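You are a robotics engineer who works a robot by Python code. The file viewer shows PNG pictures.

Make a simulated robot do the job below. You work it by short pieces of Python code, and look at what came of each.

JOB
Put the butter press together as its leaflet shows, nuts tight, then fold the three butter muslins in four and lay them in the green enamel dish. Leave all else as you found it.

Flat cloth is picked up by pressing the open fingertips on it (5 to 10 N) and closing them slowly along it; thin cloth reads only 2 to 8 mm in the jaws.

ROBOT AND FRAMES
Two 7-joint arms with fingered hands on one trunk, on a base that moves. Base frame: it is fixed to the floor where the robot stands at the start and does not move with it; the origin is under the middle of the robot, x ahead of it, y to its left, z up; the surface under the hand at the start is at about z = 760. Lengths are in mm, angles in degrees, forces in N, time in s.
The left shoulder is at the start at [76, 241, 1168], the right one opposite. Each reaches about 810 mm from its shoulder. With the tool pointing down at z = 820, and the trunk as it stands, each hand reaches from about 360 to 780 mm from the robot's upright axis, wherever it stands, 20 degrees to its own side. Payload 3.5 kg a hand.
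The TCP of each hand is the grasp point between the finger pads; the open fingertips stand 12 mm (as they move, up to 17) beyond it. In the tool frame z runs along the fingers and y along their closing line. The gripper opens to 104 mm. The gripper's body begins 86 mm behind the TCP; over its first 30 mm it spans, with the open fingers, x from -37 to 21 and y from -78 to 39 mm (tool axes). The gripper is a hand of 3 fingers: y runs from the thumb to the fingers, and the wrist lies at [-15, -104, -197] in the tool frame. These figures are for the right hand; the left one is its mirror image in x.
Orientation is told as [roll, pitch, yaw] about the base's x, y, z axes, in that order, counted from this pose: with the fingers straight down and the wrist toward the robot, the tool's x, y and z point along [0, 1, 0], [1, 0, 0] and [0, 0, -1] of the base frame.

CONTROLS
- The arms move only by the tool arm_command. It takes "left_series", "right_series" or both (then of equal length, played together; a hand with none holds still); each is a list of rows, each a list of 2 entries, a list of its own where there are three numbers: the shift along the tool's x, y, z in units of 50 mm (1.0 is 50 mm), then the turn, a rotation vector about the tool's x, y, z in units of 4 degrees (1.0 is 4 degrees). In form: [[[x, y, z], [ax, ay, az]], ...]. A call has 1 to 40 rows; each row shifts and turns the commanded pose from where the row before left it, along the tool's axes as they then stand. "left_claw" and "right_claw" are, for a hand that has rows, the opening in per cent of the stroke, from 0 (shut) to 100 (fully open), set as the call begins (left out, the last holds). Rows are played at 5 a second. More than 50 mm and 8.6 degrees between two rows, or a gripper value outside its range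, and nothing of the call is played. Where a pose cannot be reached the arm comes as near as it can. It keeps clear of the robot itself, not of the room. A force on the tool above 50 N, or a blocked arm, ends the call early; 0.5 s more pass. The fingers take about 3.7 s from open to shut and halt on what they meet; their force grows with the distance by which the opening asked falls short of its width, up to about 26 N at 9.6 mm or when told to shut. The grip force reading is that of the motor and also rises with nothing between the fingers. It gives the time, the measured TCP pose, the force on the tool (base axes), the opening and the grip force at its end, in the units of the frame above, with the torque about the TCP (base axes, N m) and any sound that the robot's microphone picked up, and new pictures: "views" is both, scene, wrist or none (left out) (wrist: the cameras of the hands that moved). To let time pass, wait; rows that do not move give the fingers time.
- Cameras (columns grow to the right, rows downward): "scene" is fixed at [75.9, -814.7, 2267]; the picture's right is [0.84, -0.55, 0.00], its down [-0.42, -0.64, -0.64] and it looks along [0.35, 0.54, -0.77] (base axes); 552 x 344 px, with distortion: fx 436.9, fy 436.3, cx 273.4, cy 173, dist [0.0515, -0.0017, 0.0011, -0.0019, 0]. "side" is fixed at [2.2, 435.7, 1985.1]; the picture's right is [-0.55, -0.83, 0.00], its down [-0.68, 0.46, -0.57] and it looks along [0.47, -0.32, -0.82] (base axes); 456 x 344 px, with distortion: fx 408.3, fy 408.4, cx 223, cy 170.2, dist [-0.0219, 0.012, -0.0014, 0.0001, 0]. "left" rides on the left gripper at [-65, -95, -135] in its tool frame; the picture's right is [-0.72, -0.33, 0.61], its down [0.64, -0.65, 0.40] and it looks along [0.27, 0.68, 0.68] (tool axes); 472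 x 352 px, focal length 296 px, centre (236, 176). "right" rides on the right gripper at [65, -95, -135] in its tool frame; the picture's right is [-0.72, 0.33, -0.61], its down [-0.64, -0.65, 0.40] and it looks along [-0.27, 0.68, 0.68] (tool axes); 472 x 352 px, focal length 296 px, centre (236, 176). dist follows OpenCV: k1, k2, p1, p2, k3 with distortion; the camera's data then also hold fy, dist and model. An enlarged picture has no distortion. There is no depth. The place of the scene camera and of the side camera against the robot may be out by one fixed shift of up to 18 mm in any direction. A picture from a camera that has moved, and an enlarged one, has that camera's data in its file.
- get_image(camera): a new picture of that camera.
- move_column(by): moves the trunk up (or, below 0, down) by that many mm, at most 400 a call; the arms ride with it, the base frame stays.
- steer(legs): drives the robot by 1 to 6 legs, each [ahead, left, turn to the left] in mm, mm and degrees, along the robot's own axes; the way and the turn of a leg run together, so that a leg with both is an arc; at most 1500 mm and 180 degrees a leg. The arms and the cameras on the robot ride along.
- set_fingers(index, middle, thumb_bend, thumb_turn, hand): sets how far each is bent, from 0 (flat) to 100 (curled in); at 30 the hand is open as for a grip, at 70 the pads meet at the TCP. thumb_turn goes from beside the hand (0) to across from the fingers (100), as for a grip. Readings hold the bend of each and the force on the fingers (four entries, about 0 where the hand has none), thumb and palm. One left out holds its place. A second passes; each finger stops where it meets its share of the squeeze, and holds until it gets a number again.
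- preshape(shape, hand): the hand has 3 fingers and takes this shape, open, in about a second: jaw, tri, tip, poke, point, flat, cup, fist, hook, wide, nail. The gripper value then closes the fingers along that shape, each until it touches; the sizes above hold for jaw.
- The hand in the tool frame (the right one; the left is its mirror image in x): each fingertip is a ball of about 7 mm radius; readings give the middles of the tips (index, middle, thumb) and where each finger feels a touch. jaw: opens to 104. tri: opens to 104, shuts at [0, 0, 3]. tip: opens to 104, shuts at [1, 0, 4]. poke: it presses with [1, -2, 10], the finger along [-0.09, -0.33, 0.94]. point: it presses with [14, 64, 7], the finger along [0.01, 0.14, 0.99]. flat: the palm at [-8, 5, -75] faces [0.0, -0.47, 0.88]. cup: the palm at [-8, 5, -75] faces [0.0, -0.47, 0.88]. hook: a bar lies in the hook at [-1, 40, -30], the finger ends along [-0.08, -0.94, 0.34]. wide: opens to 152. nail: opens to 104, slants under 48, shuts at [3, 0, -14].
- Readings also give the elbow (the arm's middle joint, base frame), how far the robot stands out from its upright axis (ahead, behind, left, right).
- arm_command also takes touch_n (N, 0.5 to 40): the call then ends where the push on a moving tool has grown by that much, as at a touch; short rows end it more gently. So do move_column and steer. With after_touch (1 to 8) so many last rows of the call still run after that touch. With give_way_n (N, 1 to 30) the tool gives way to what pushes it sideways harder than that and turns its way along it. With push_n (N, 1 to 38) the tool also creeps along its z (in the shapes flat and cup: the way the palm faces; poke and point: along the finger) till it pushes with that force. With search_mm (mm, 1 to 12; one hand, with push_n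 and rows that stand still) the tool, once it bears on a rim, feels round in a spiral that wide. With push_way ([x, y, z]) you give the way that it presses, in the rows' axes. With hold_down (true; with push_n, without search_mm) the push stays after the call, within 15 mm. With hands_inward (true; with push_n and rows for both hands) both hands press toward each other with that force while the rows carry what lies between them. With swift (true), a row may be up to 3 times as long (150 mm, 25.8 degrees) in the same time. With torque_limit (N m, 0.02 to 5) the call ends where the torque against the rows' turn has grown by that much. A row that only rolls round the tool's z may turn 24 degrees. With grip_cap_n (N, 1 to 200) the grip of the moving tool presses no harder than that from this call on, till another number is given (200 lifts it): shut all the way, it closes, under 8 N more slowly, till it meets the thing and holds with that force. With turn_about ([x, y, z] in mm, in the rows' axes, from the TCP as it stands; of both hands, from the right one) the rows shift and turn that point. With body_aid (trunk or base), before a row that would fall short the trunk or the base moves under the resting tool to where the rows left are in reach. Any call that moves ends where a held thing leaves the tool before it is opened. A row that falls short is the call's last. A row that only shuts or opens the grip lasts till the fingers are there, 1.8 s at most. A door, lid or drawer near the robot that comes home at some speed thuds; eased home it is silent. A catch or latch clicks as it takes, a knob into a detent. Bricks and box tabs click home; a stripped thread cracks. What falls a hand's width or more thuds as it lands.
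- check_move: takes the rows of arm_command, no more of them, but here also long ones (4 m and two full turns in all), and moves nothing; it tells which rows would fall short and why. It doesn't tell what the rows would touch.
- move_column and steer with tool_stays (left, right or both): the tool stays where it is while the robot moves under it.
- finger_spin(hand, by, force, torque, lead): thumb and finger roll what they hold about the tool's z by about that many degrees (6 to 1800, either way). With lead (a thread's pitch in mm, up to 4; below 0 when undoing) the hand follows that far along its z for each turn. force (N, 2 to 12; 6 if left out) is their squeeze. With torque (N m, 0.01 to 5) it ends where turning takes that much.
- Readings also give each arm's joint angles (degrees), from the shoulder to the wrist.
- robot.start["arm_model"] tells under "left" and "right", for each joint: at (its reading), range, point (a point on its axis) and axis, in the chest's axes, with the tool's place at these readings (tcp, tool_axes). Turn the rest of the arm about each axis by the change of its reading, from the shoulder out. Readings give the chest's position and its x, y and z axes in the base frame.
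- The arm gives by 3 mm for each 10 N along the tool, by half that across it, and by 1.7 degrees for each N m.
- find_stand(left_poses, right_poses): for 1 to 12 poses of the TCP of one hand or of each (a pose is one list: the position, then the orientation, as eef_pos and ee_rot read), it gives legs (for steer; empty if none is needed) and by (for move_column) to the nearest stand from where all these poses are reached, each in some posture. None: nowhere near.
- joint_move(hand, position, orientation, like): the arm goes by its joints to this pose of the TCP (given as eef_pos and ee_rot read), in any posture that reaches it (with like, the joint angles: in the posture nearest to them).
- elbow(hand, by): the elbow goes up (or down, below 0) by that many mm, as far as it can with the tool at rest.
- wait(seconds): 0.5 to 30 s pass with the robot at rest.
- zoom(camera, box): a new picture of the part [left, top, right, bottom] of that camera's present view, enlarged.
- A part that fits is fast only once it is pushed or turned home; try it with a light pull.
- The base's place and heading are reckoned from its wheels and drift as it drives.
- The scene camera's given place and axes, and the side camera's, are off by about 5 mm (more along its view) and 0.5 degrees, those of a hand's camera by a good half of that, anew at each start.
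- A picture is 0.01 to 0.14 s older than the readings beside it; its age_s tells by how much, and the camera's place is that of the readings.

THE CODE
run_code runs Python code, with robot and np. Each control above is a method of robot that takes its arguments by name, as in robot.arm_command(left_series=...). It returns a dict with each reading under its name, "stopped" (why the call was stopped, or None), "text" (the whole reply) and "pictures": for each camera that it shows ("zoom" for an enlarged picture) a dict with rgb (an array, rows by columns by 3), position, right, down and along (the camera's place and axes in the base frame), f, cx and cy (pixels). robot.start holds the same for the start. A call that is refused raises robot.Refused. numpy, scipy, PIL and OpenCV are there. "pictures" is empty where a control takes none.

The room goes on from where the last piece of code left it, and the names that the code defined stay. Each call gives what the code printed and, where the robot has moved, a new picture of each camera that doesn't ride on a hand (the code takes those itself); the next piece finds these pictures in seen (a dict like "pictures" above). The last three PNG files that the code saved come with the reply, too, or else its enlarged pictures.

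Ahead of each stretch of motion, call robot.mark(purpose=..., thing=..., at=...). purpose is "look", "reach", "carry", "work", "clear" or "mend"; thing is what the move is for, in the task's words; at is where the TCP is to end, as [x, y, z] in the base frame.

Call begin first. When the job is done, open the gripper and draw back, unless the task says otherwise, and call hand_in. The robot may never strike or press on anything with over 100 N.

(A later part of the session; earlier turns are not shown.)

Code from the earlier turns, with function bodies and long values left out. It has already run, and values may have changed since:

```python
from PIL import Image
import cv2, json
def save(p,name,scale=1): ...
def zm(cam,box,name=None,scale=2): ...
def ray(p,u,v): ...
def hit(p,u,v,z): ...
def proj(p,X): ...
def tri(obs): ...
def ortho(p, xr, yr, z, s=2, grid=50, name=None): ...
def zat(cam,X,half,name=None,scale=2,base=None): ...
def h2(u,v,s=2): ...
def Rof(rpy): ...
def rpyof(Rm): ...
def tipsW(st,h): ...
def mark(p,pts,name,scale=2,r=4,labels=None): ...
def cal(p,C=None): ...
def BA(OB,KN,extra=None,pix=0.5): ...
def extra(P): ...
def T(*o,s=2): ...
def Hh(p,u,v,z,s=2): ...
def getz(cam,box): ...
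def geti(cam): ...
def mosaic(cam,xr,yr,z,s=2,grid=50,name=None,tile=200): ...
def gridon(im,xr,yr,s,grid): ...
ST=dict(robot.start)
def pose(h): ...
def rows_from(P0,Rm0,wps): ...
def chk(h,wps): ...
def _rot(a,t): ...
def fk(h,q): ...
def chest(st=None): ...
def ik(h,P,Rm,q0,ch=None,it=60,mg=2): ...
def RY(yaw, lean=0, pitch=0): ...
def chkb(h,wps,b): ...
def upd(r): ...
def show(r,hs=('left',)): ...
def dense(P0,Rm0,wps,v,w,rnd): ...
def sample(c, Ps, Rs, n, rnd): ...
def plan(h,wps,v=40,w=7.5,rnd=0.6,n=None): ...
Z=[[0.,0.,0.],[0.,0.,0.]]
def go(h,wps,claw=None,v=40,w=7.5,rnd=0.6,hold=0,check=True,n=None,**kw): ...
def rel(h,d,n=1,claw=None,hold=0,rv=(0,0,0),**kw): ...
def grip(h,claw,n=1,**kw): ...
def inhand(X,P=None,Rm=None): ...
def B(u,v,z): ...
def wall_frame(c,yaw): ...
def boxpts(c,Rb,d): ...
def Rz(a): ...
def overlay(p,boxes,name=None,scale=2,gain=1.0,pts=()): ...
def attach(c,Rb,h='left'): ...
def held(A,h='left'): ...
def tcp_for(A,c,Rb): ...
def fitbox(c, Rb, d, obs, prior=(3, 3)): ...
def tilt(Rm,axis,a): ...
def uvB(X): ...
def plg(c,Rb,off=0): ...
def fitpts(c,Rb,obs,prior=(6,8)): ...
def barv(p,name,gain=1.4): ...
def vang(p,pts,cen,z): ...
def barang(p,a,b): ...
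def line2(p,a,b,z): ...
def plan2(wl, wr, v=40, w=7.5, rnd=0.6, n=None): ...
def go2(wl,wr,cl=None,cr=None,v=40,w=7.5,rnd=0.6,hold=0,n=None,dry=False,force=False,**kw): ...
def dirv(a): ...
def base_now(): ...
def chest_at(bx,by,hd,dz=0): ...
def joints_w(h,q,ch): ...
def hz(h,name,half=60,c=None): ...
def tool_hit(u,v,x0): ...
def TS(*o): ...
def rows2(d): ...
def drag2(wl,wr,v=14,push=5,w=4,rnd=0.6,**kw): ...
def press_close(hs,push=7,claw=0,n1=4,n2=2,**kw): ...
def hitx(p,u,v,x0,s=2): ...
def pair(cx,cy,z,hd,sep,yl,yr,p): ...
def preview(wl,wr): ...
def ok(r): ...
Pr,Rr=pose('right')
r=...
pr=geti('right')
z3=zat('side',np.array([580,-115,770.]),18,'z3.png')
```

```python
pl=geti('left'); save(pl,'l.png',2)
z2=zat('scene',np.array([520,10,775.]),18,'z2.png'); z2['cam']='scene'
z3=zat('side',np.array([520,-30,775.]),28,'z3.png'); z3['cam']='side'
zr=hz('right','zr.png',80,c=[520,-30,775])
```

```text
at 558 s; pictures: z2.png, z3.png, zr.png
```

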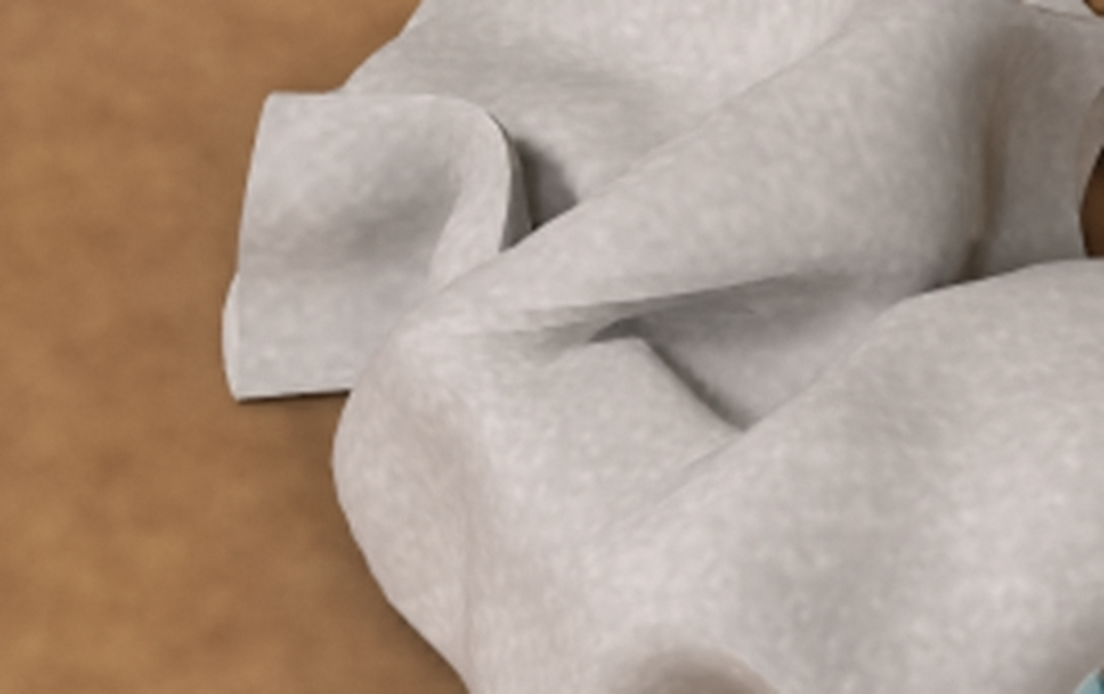

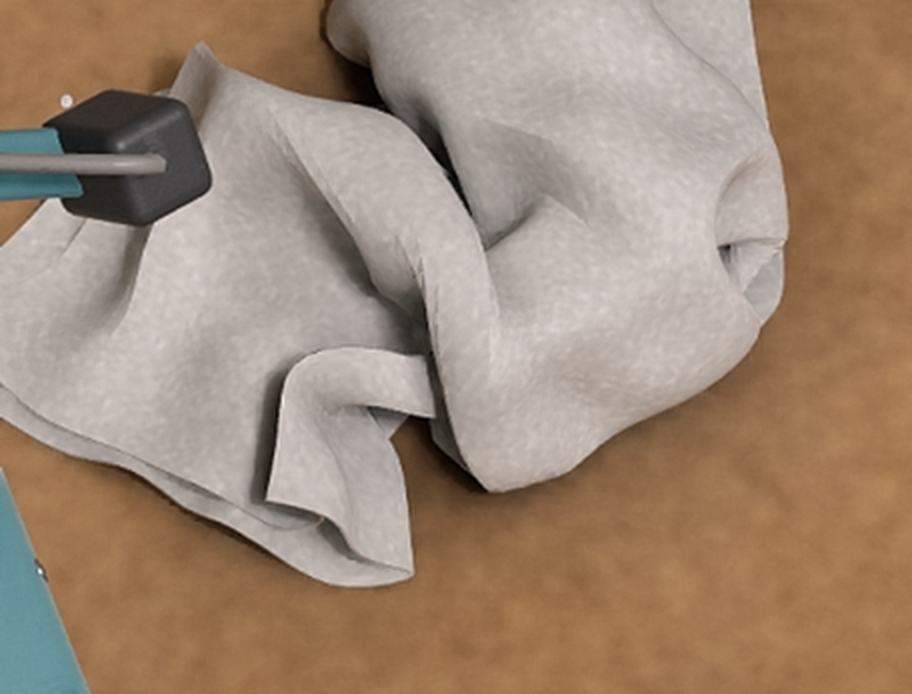

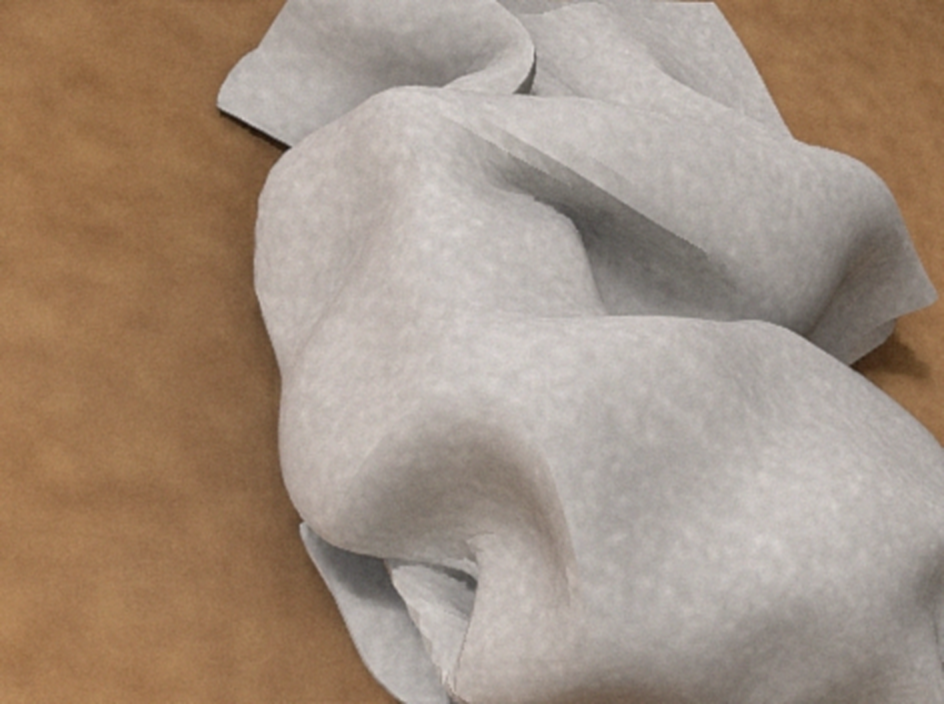

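```python
print(pose('left'),pose('right'))
```

```text
(array([600.2, 150.3, 859.9]), array([[ 0.2,  1. , -0. ],
       [ 1. , -0.2, -0. ],
       [-0. , -0. , -1. ]])) (array([ 524.2, -177.6,  867.7]), array([[-0.7,  0.7, -0. ],
       [ 0.7,  0.7, -0. ],
       [-0. , -0. , -1. ]]))
at 558 s; pictures: none, as the robot has not moved
```

```python
a=mosaic('side',(420,720),(-220,150),762,s=2.5,grid=50,name='m_side.png')
b=mosaic('scene',(420,720),(-220,150),762,s=2.5,grid=50,name='m_scene.png')
pl=geti('left'); pr=geti('right'); pl['cam']='left'; pr['cam']='right'
im=np.hstack([pl['rgb'],pr['rgb']]); Image.fromarray(cv2.resize(im,None,fx=2,fy=2,interpolation=cv2.INTER_CUBIC)).save('hands.png')
```

```text
at 558 s; pictures: m_side.png, m_scene.png, hands.png
```

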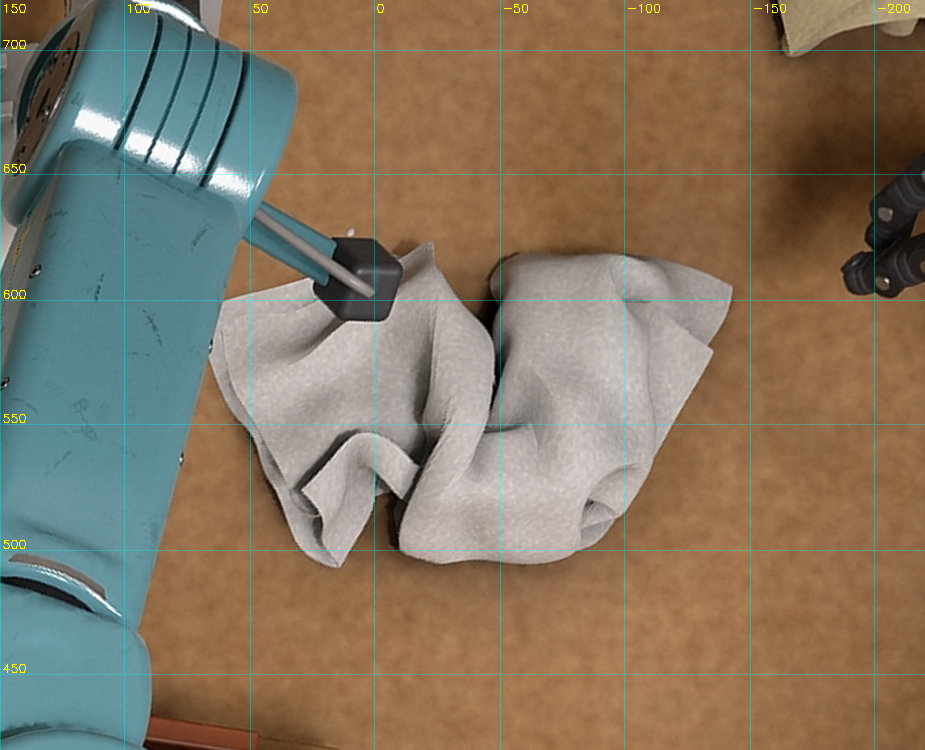

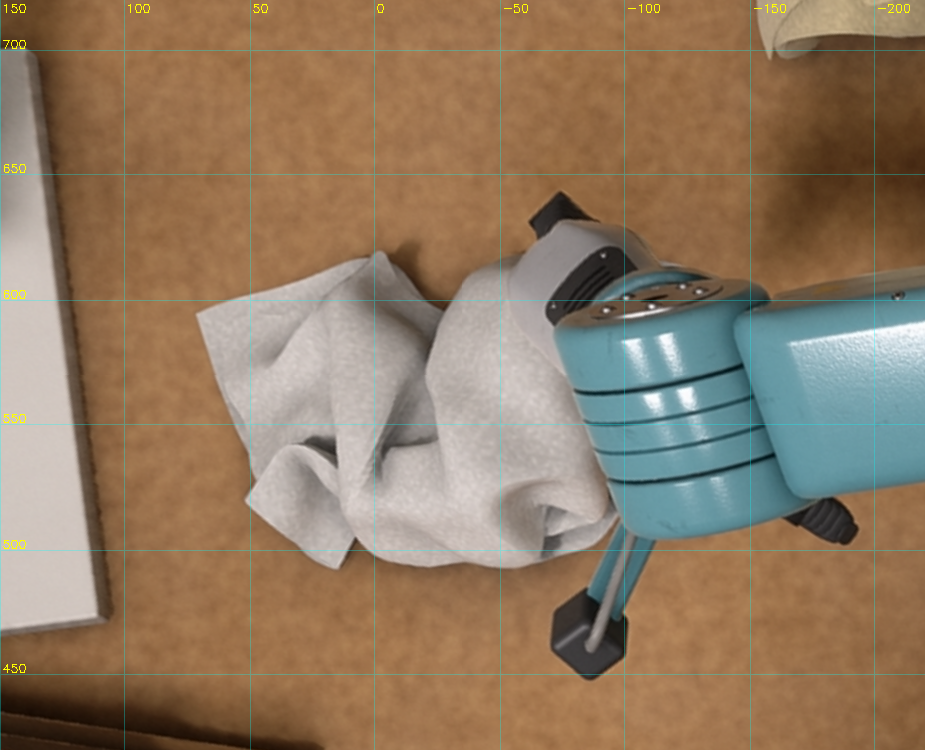

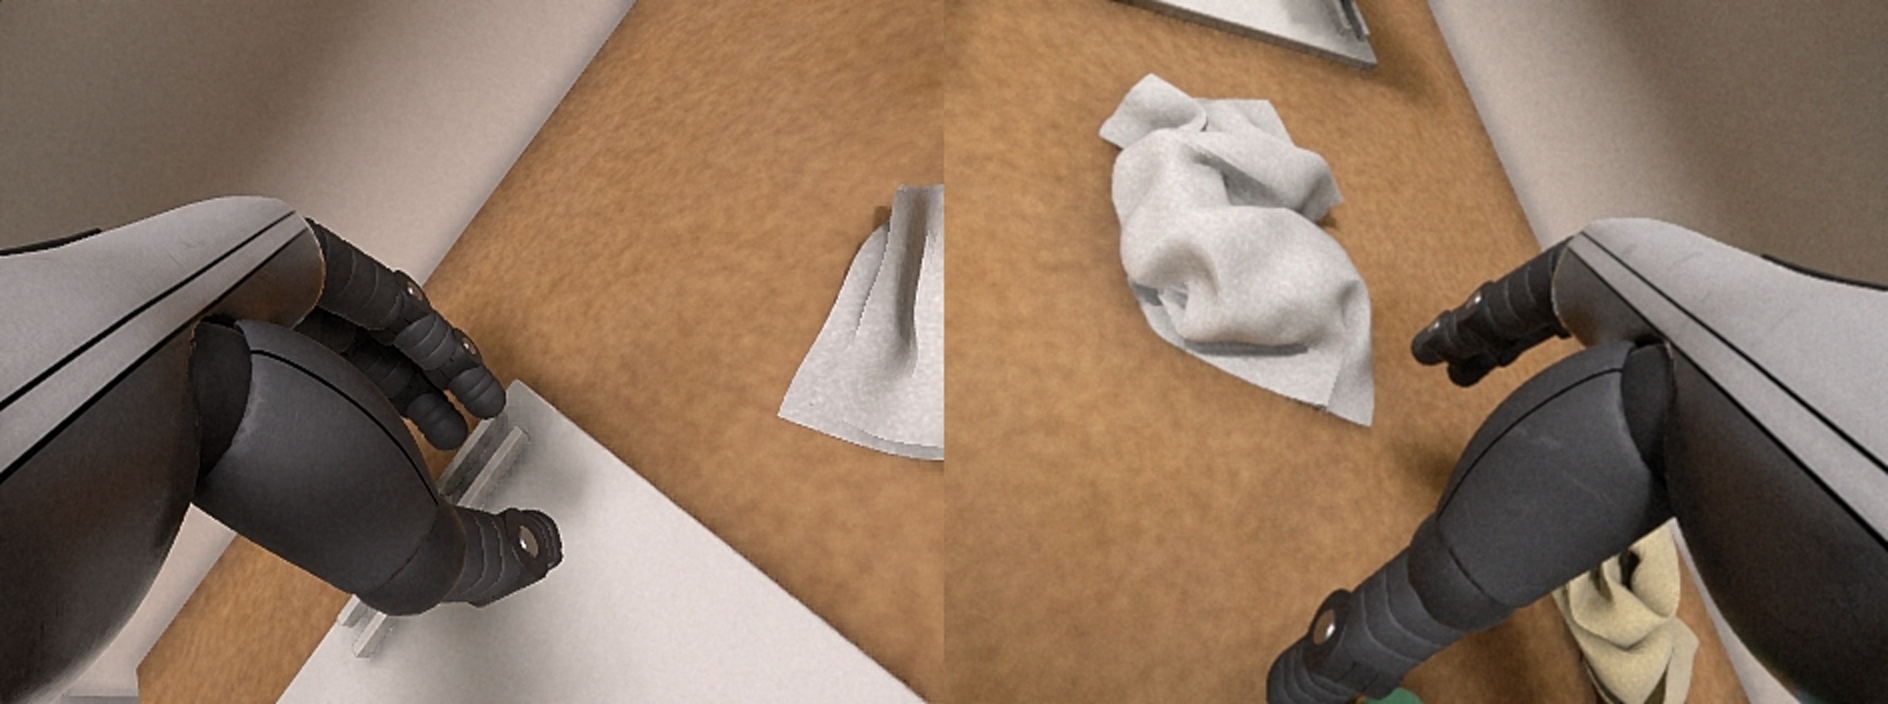

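```python
p1=hz('right','r1.png',half=75,c=(545,-100,770))
p2=zat('side',(545,-105,770),28,'s1.png'); p2['cam']='side'
p3=hz('right','r2.png',half=40,c=(515,-80,772))
```

```text
at 558 s; pictures: r1.png, s1.png, r2.png
```

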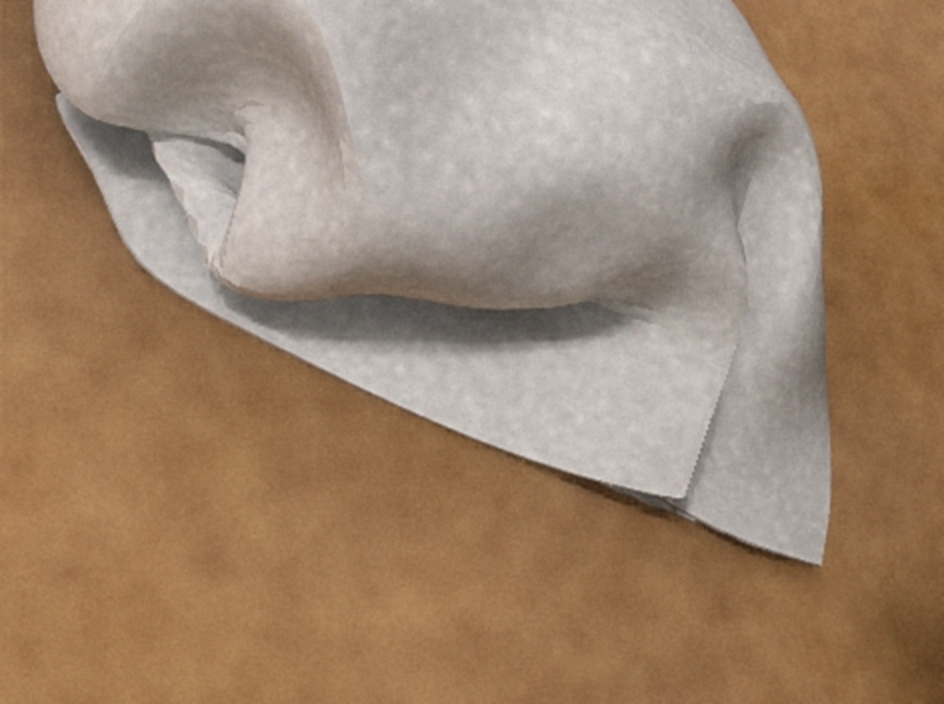

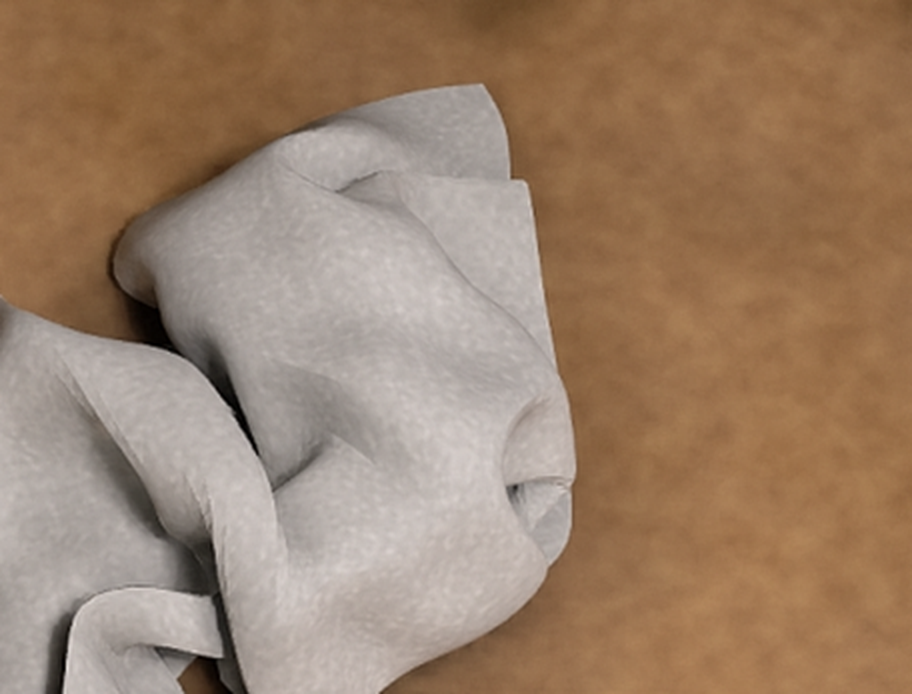

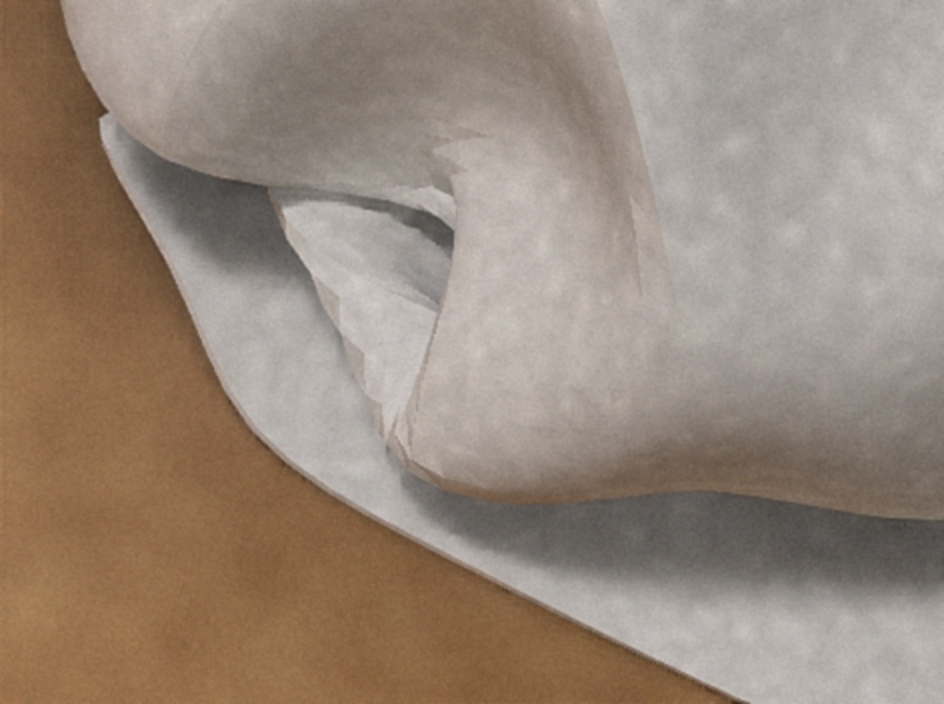

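```python
p4=hz('left','l1.png',half=50,c=(580,55,763))
p5=zat('scene',(570,45,763),20,'s2.png'); p5['cam']='scene'
p6=zat('side',(570,30,763),22,'s3.png'); p6['cam']='side'
```

```text
at 558 s; pictures: l1.png, s2.png, s3.png
```

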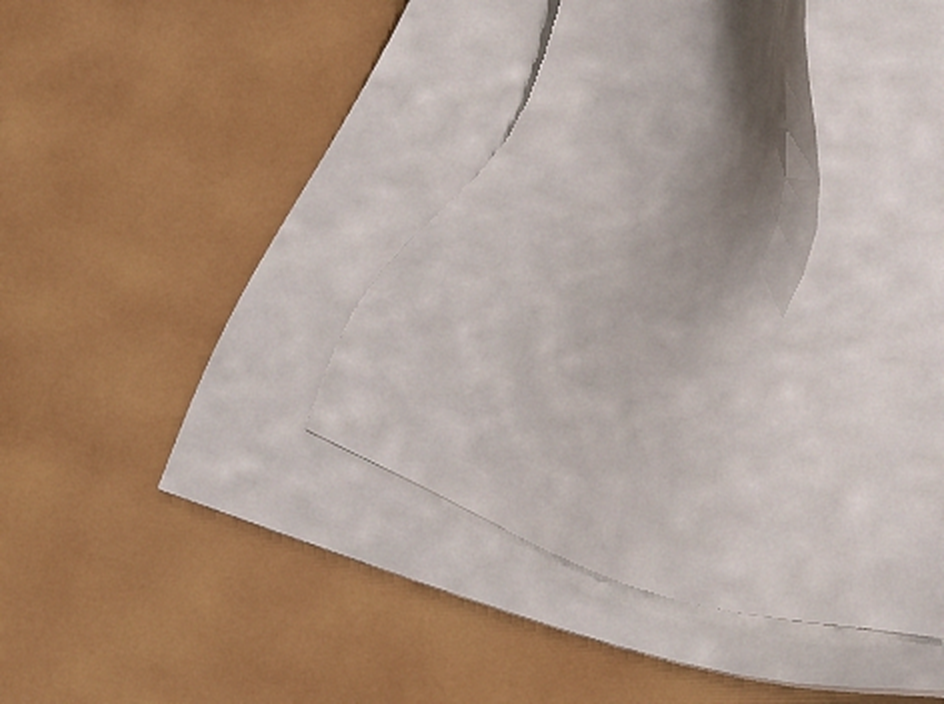

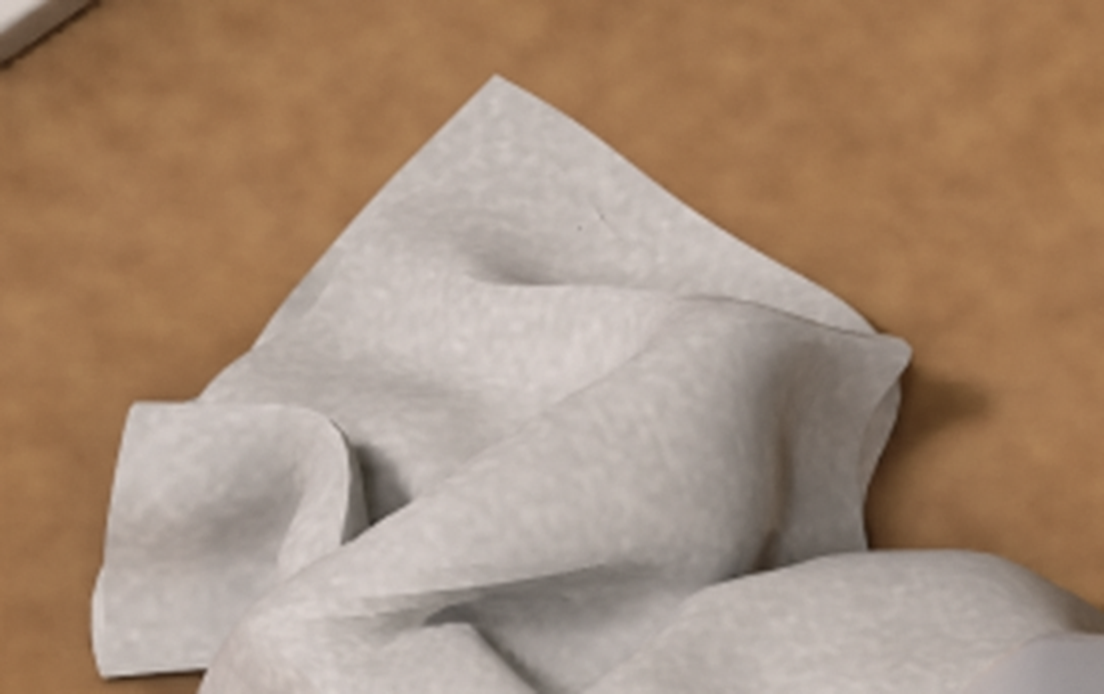

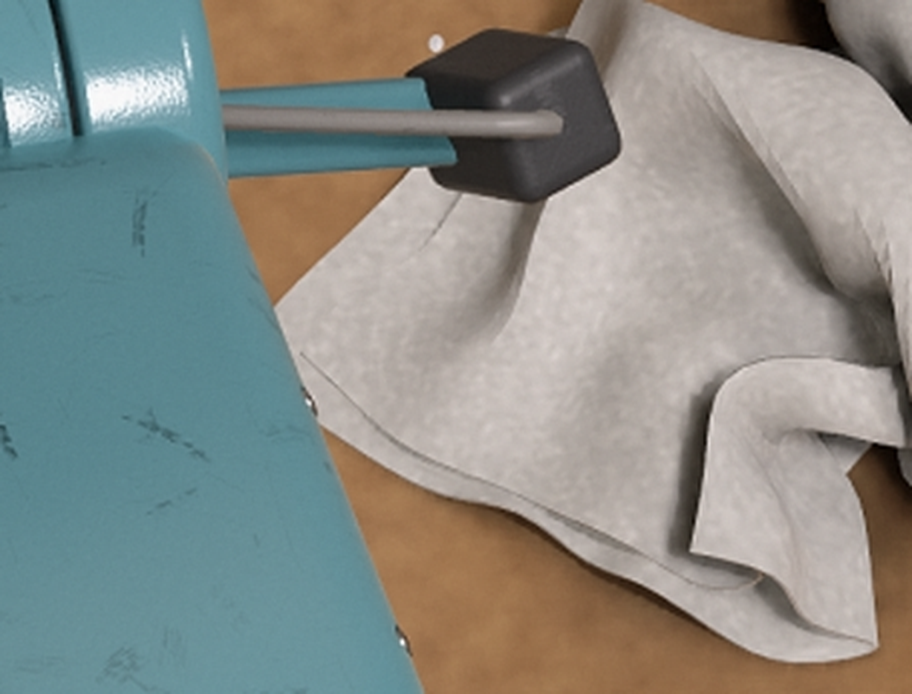

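```python
for nm,uv in dict(bot=(159,488),top=(306,430),topL1=(600,578),topL2=(940,640),topF1=(360,300),topF2=(495,152)).items(): print('L',nm,Hh(p4,*uv,762))
for nm,uv in dict(bot=(822,563),top=(684,498),topR1=(420,415),topR2=(140,265),topF=(742,320),humpfoot=(650,322)).items(): print('R',nm,Hh(p1,*uv,763))
print(TS((p1,684,498),(p2,527,181)),TS((p1,822,563),(p2,484,84)),TS((p1,222,275),(p2,572,482)))
print(ST['left_joint angles'],ST['right_joint angles'])
print([(j['range']) for j in robot.start['arm_model']['left']['joints']] if 'joints' in robot.start['arm_model']['left'] else robot.start['arm_model']['left'])
```

```text
L bot [592.5  79.1 762. ]
L top [587.7  68.8 762. ]
L topL1 [565.8  65.4 762. ]
L topL2 [548.7  56.1 762. ]
L topF1 [591.9  58.2 762. ]
L topF2 [592.7  43.1 762. ]
R bot [ 604.3 -136.6  763. ]
R top [ 580.4 -123.3  763. ]
R topR1 [ 538.3 -107.   763. ]
R topR2 [501.6 -83.  763. ]
R topF [601. -92. 763.]
R humpfoot [582.3 -92.3 763. ]
(array([ 574.9, -125.5,  770.5]), array([0.2, 0.2])) (array([ 603.9, -136.6,  763.2]), array([0.2, 0.2])) (array([509.7, -87.6, 769.8]), array([0.2, 0.2]))
[94.9, 34.9, -102.9, 71.6, 84.4, -37.7, 11.6] [79.2, 42.3, -86.4, 121.8, 40.8, -68.8, 59.8]
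{'at': [32.34, 36.82, -11.27, 143.4, 35.43, -114.79, 39.19], 'range': [[-66.0, 170.0], [-23.0, 147.0], [-147.0, 147.0], [2.0, 144.0], [-164.0, 164.0], [-115.0, 115.0], [-172.0, 172.0]], 'point': [[20.0, 173.5, 0.0], [20.0, 240.5, 0.0], [58.7, 294.7, -61.2], [174.8, 416.8, -191.8], [219.4, 372.3, -122.5], [254.9, 263.5, 28.3], [294.4, 263.5, -10.0]], 'axis': [[0.0, -1.0, 0.0], [0.8449, 0.0, 0.5349], [-0.4282, -0.5993, 0.6763], [0.1493, -0.7851, -0.6011], [-0.1876, 0.5744, -0.7968], [-0.4411, -0.774, -0.4542], [-0.7181, 0.0009, 0.6959]], 'slides': [False, False, False, False, False, False, False], 'tcp': [388.5, 248.3, -150.4], 'tool_axes': [[0.0018, 1.0, 0.0005], [0.988, -0.0018, 0.1547], [0.1547, 0.0002, -0.988]]}
at 558 s; pictures: none, as the robot has not moved
```

```python
robot.mark(purpose='mend',thing='grey butter muslin',at=[560,45,775])
Rr=RY(45,0,22); th=np.array([0,-60,2.])
PR=np.array([570,-114,781.])-Rr@th
wl=[((566,60,822),RY(12)),((559.5,44.5,797),RY(15)),((559.5,44.5,778),RY(15))]
wr=[(PR+[-12,-22,42],RY(45,0,18)),(PR+[-2,-4,18],Rr),(PR,Rr)]
preview(wl,wr)
r=go2(wl,wr,v=30); ok(r)
a=hz('left','l1.png',half=70); b=hz('right','r1.png',half=110,c=(575,-110,770))
```

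```text
left [566  60 822] [  93.   29. -107.   91.   45.  -54.   76.] 0.0 0.0 [[256.0, 216.0, 1119.0], [461.0, 53.0, 1019.0]]
left [560.  44. 797.] [  89.   27. -108.   91.   40.  -57.   82.] 0.0 0.0 [[263.0, 205.0, 1102.0], [455.0, 32.0, 994.0]]
left [560.  44. 778.] [  87.   26. -108.   89.   38.  -55.   83.] 0.0 0.0 [[264.0, 200.0, 1092.0], [455.0, 32.0, 975.0]]
right [597. -97. 847.] [ 72.  33. -85. 104.  17. -52.  65.] 0.0 0.0 [[472.0, -498.0, 1037.0], [494.0, -221.0, 1003.0]]
right [607. -79. 823.] [ 67.  30. -85.  98.   7. -47.  68.] 0.0 0.0 [[463.0, -484.0, 1015.0], [497.0, -211.0, 967.0]]
right [609. -75. 805.] [ 65.  28. -85.  94.   5. -45.  69.] 0.0 0.0 [[459.0, -478.0, 1006.0], [499.0, -207.0, 949.0]]
t 559.9 stopped: None
left pos [559.2, 44.5, 777.9] rot [0.2, 0.0, 15.1] F [-0.5, -0.2, 1.2] T [0.07, 0.01, -0.01] gap 34.4 gf 0.0 tips [[-5.7, 22.5, 4.5], [10.9, 23.7, 4.5], [-0.4, -25.9, 3.2]] ff [0.0, 0.0, 0.1, 0.1, 0.1, 0.0] q [85.7, 25.9, -106.2, 88.5, 37.3, -56.2, 81.8]
right pos [609.3, -75.1, 805.4] rot [-0.2, -21.7, 45.1] F [-0.1, -0.8, 1.1] T [-0.02, 0.04, 0.06] gap 102.8 gf 0.0 tips [[5.7, 55.8, 4.2], [-11.2, 58.2, 4.2], [0.2, -60.1, 1.7]] ff [0.0, 0.1, 0.0, 0.1, 0.0, 0.1] q [65.2, 28.0, -84.5, 94.1, 5.5, -44.9, 68.4]
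left joints allow a turn about the tool's z of: [40.0, -90.0] | right joints allow a turn about the tool's z of: [70.0, -140.0]
elbows [261.0, 200.0, 1086.0] [458.0, -477.0, 1006.0]
at 560 s; pictures: scene, side, l1.png, r1.png
```

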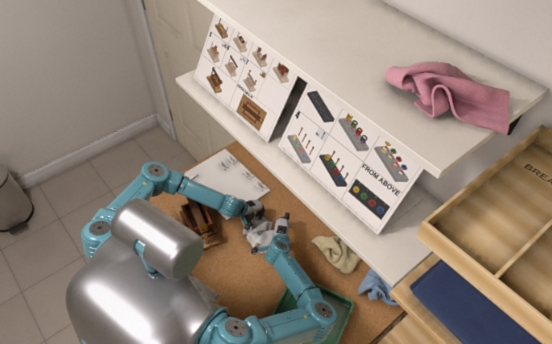

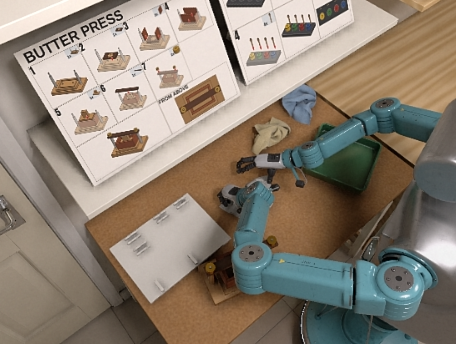

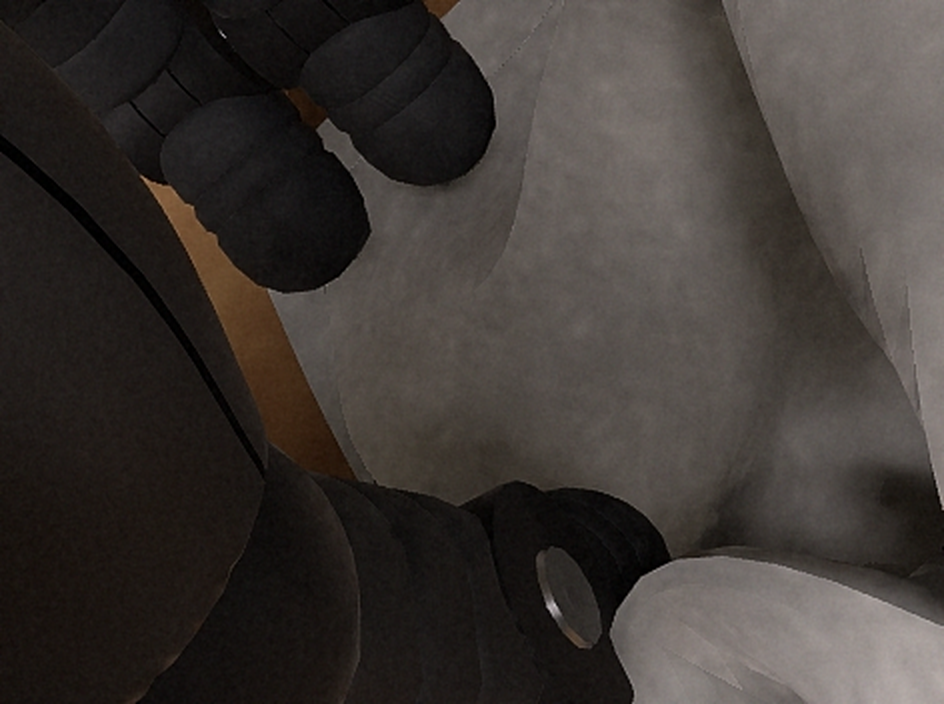

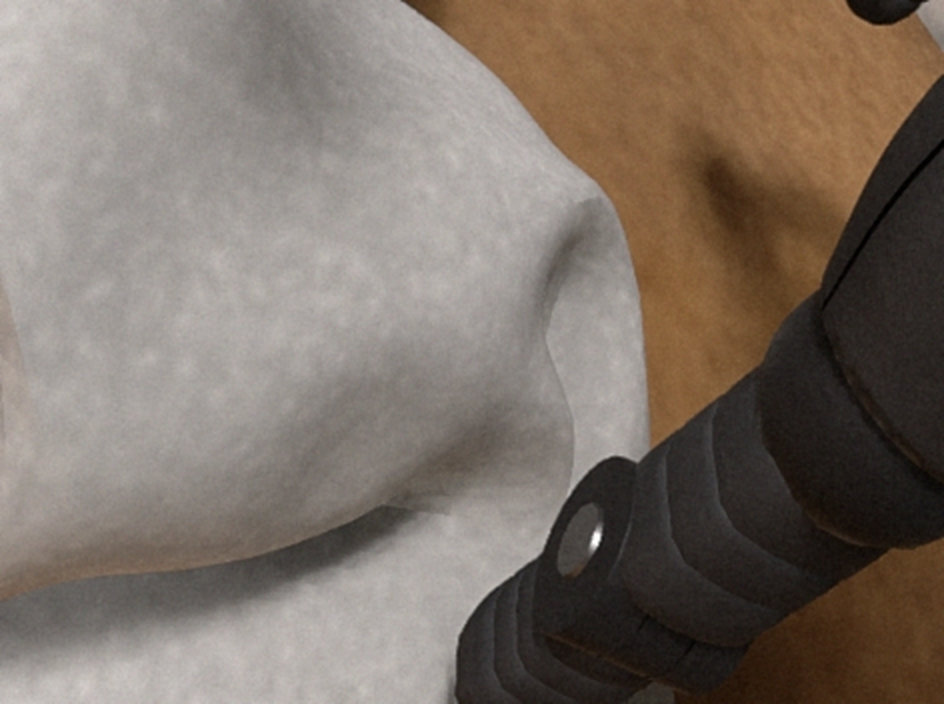

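```python
P,Rm=pose('right')
rr=rows_from(P,Rm,[(P+[-1,-1,-4],Rm),(P+[-2,-2,-8],Rm)])+[Z]*3
r=upd(robot.arm_command(left_series=[Z]*5,right_series=rr,push_n=5.5)); show(r,('left','right')); ok(r)
r=upd(robot.arm_command(left_series=[Z]*2,left_claw=0,push_n=6)); show(r,('left','right')); ok(r)
a=hz('left','l1.png',half=70); b=hz('right','r1.png',half=110,c=(575,-110,770))
```

```text
t 561.4 stopped: None
left pos [559.3, 44.5, 772.3] rot [0.2, 0.0, 15.0] F [0.6, -0.5, 1.8] T [0.04, 0.19, 0.01] gap 34.4 gf 0.1 tips [[-5.7, 22.5, 4.5], [10.9, 23.7, 4.5], [-0.4, -25.9, 3.2]] ff [0.0, 0.0, 0.0, 0.0, 0.0, 0.0] q [85.0, 25.6, -106.3, 87.8, 36.7, -55.7, 81.9]
right pos [607.7, -77.1, 795.1] rot [-0.2, -21.7, 45.1] F [0.2, -0.8, 0.8] T [0.0, 0.05, 0.08] gap 102.8 gf 0.1 tips [[5.7, 55.8, 4.2], [-11.2, 58.2, 4.2], [0.2, -60.1, 1.7]] ff [0.1, 0.0, 0.1, 0.0, 0.0, 0.0] q [63.7, 27.9, -84.3, 93.3, 3.8, -44.0, 68.8]
left_mean force: [0.39, -0.13, 1.07] | right_mean force: [0.06, -0.77, 0.92] | left joints allow a turn about the tool's z of: [40.0, -90.0] | right joints allow a turn about the tool's z of: [70.0, -140.0]
t 564.1 stopped: None
left pos [560.0, 44.4, 772.2] rot [0.1, -0.1, 15.0] F [-0.3, -0.2, 7.1] T [-0.05, -0.09, 0.01] gap 0.0 gf 25.7 tips [[-6.1, -0.2, 2.8], [11.0, -6.8, 1.4], [-1.4, -11.1, 1.4]] ff [0.0, 0.0, 0.0, 0.1, 0.0, 0.0] q [84.8, 25.5, -106.1, 87.5, 36.5, -55.5, 81.8]
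right pos [607.3, -77.2, 795.3] rot [-0.3, -21.7, 45.1] F [0.1, -0.9, 0.9] T [-0.01, 0.06, 0.08] gap 102.8 gf 0.0 tips [[5.7, 55.8, 4.2], [-11.2, 58.2, 4.2], [0.2, -60.1, 1.7]] ff [0.0, 0.0, 0.1, 0.0, 0.0, 0.1] q [63.7, 27.9, -84.3, 93.3, 3.8, -44.0, 68.8]
left_mean force: [-0.37, -0.64, 6.23] | right_mean force: [0.25, -0.85, 0.84] | left joints allow a turn about the tool's z of: [40.0, -90.0]
at 564 s; pictures: scene, side, l1.png, r1.png
```

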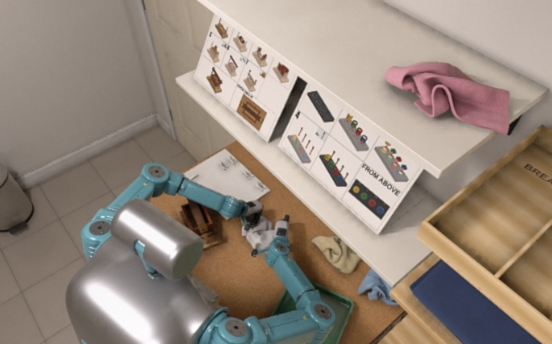

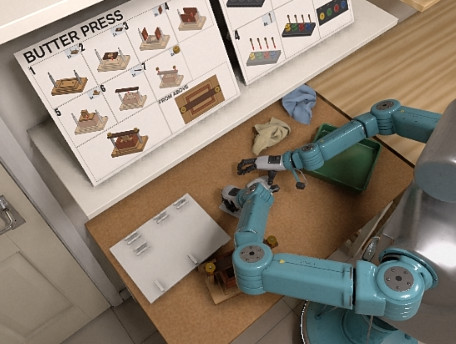

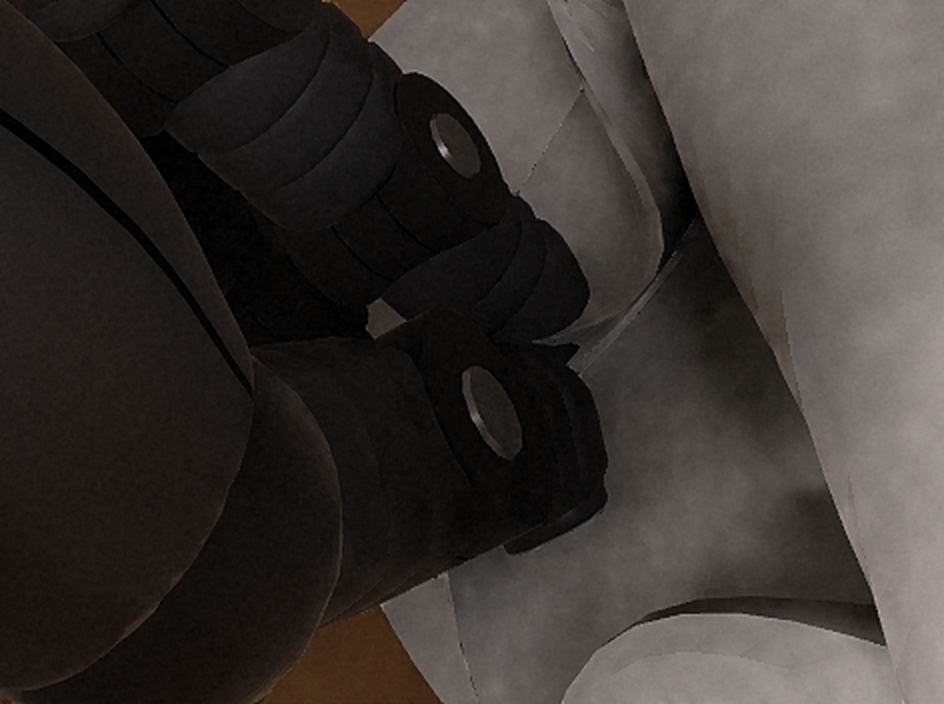

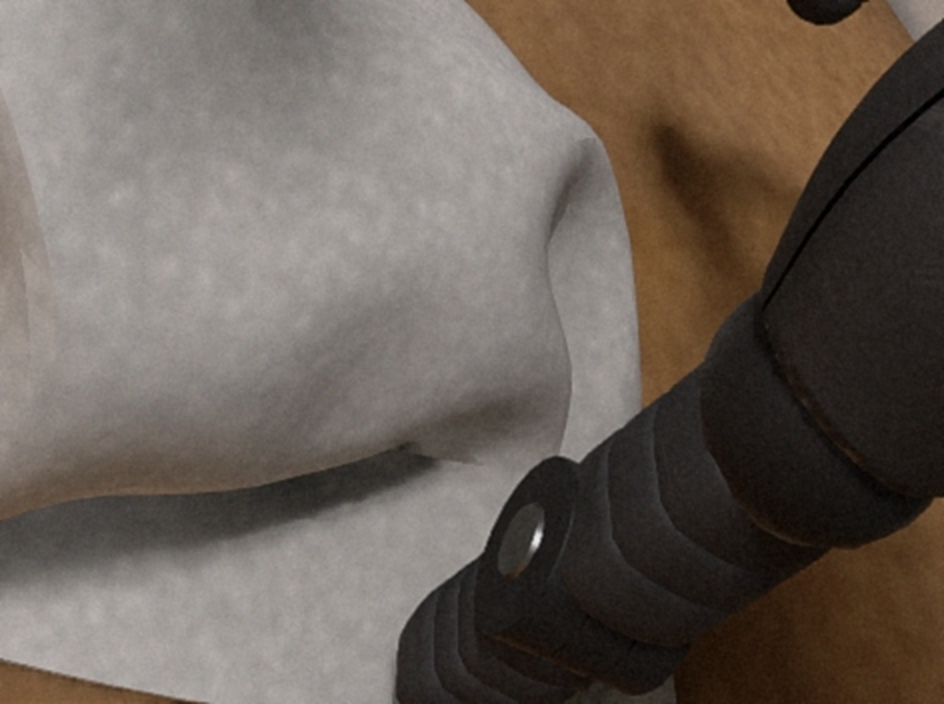

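```python
robot.mark(purpose='mend',thing='grey butter muslin',at=[626,-160,793])
P,Rm=pose('right')
rr=[Z]*3+plan('right',[(P+[18,-84,0],Rm)],12,4,0.6,None)
r=upd(robot.arm_command(right_series=rr,push_n=4.5,push_way=list(Rm.T@np.array([0,0,-1.])))); show(r,('left','right')); ok(r)
a=mosaic('side',(440,700),(-260,100),762,s=2.5,grid=50,name='m_side.png')
b=hz('right','r1.png',half=170,c=(570,-170,770))
```

```text
t 567.3 stopped: None
left pos [559.7, 44.4, 772.4] rot [0.1, -0.1, 15.0] F [-0.3, -0.4, 6.9] T [0.01, 0.1, -0.04] gap 0.0 gf 26.2 tips [[-5.6, 1.0, 3.3], [10.8, -5.9, 0.6], [-1.4, -11.1, 1.4]] ff [0.0, 0.0, 0.1, 0.0, 0.1, 0.0] q [84.8, 25.5, -106.1, 87.5, 36.5, -55.6, 81.8]
right pos [624.3, -159.8, 791.1] rot [0.1, -21.5, 44.9] F [-1.0, 3.4, 5.6] T [-0.17, 0.26, -0.22] gap 97.9 gf 0.0 tips [[5.7, 55.8, 4.2], [-11.2, 58.2, 4.2], [1.5, -59.6, 1.5]] ff [0.0, 0.0, 0.1, 0.1, 5.5, 0.0] q [61.0, 41.7, -82.4, 99.9, 4.8, -36.8, 67.3]
right_touch: [-, -, [4.0, -68.3, 6.8]] | right joints allow a turn about the tool's z of: [200.0, -320.0]
at 567 s; pictures: scene, side, m_side.png, r1.png
```

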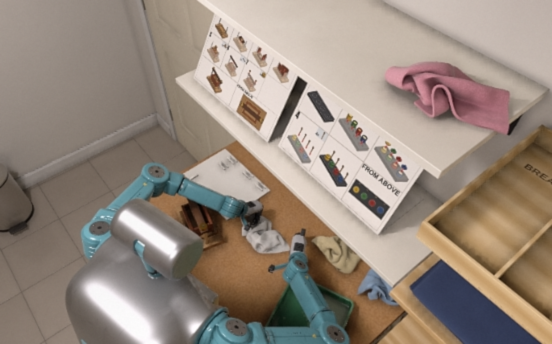

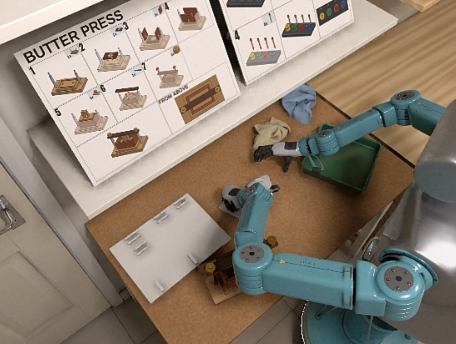

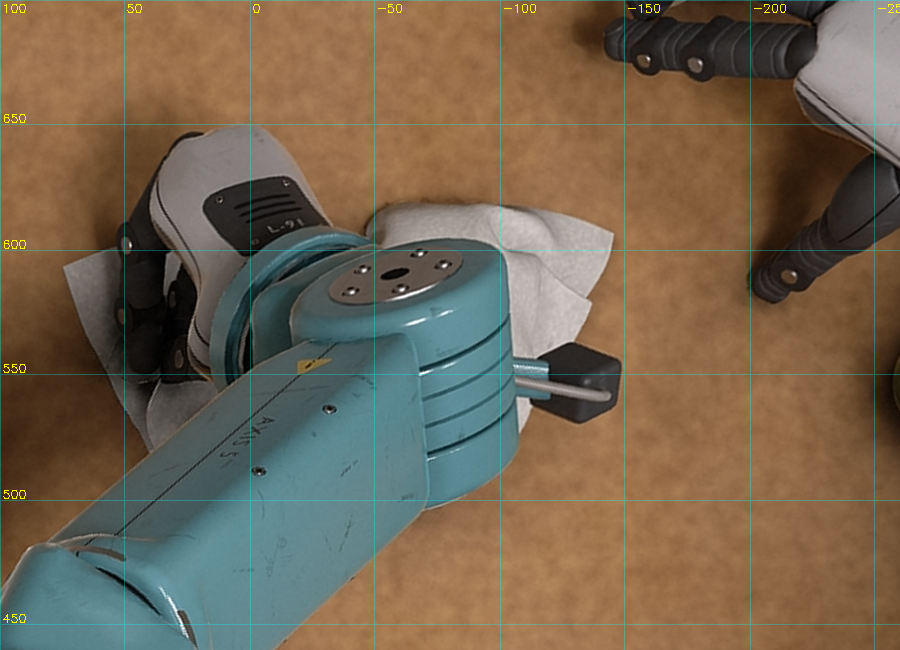

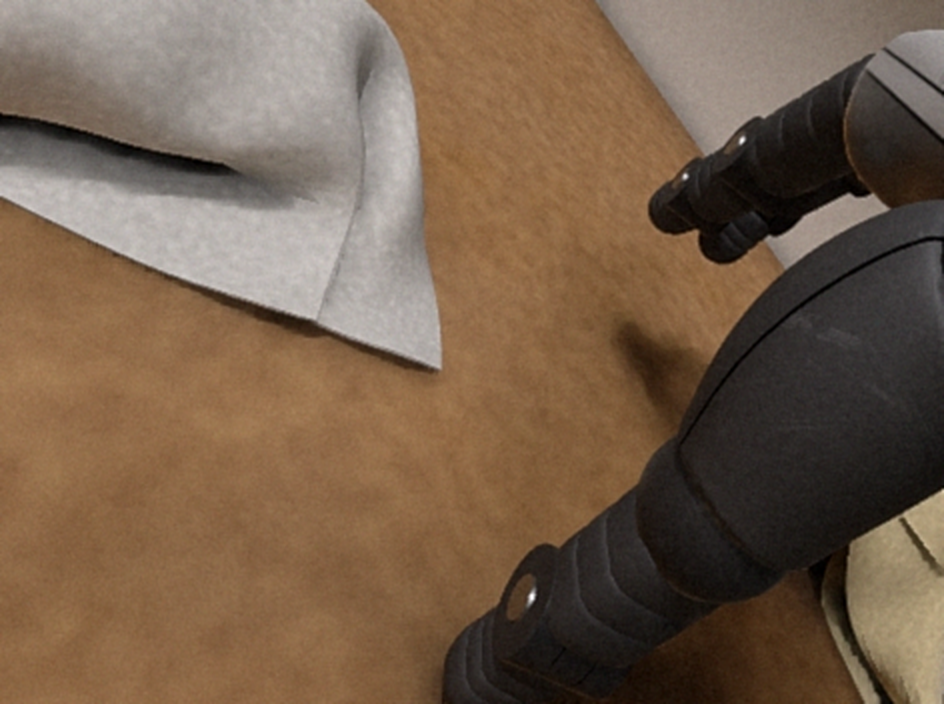

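```python
robot.mark(purpose='mend',thing='grey butter muslin',at=[572,112,850])
PL,RL=pose('left'); PR,RR=pose('right')
wl=[(PL+[0,3,14],RL),((566,80,818),RY(8)),((572,112,850),RY(0))]
wr=[(PR+[-4,0,14],RR),((592,-150,812),RY(25,0,10)),((560,-135,808),RY(2))]
r=go2(wl,wr,cr=33,v=24); ok(r)
a=mosaic('scene',(440,700),(-230,130),762,s=2.5,grid=50,name='m_side.png')
b=hz('right','r1.png',half=150,c=(555,-100,770))
pl=geti('left'); save(pl,'l1.png',2)
```

```text
t 569.9 stopped: None
left pos [571.8, 112.0, 846.8] rot [-0.3, 0.1, 0.0] F [0.3, -0.8, -0.7] T [0.09, 0.01, 0.06] gap 0.0 gf 26.1 tips [[-6.0, -0.4, 3.1], [10.8, -5.9, 0.6], [-1.4, -9.7, 1.3]] ff [0.0, 0.1, 0.1, 0.0, 0.0, 0.1] q [96.2, 36.5, -107.3, 87.2, 60.0, -41.6, 48.5]
right pos [561.0, -135.9, 804.6] rot [0.1, -0.4, 2.0] F [-0.2, 0.6, -0.1] T [-0.07, -0.04, -0.03] gap 35.3 gf 0.0 tips [[6.5, 24.5, 4.3], [-11.1, 24.2, 3.9], [-0.5, -24.6, 3.3]] ff [0.1, 0.0, 0.1, 0.0, 0.1, 0.1] q [62.0, 19.2, -75.1, 99.8, 17.8, -95.7, 87.4]
left joints allow a turn about the tool's z of: [10.0, -120.0] | right joints allow a turn about the tool's z of: [110.0, -170.0]
elbows [230.0, 243.0, 1137.0] [449.0, -434.0, 987.0]
at 570 s; pictures: scene, side, m_side.png, r1.png, l1.png
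```

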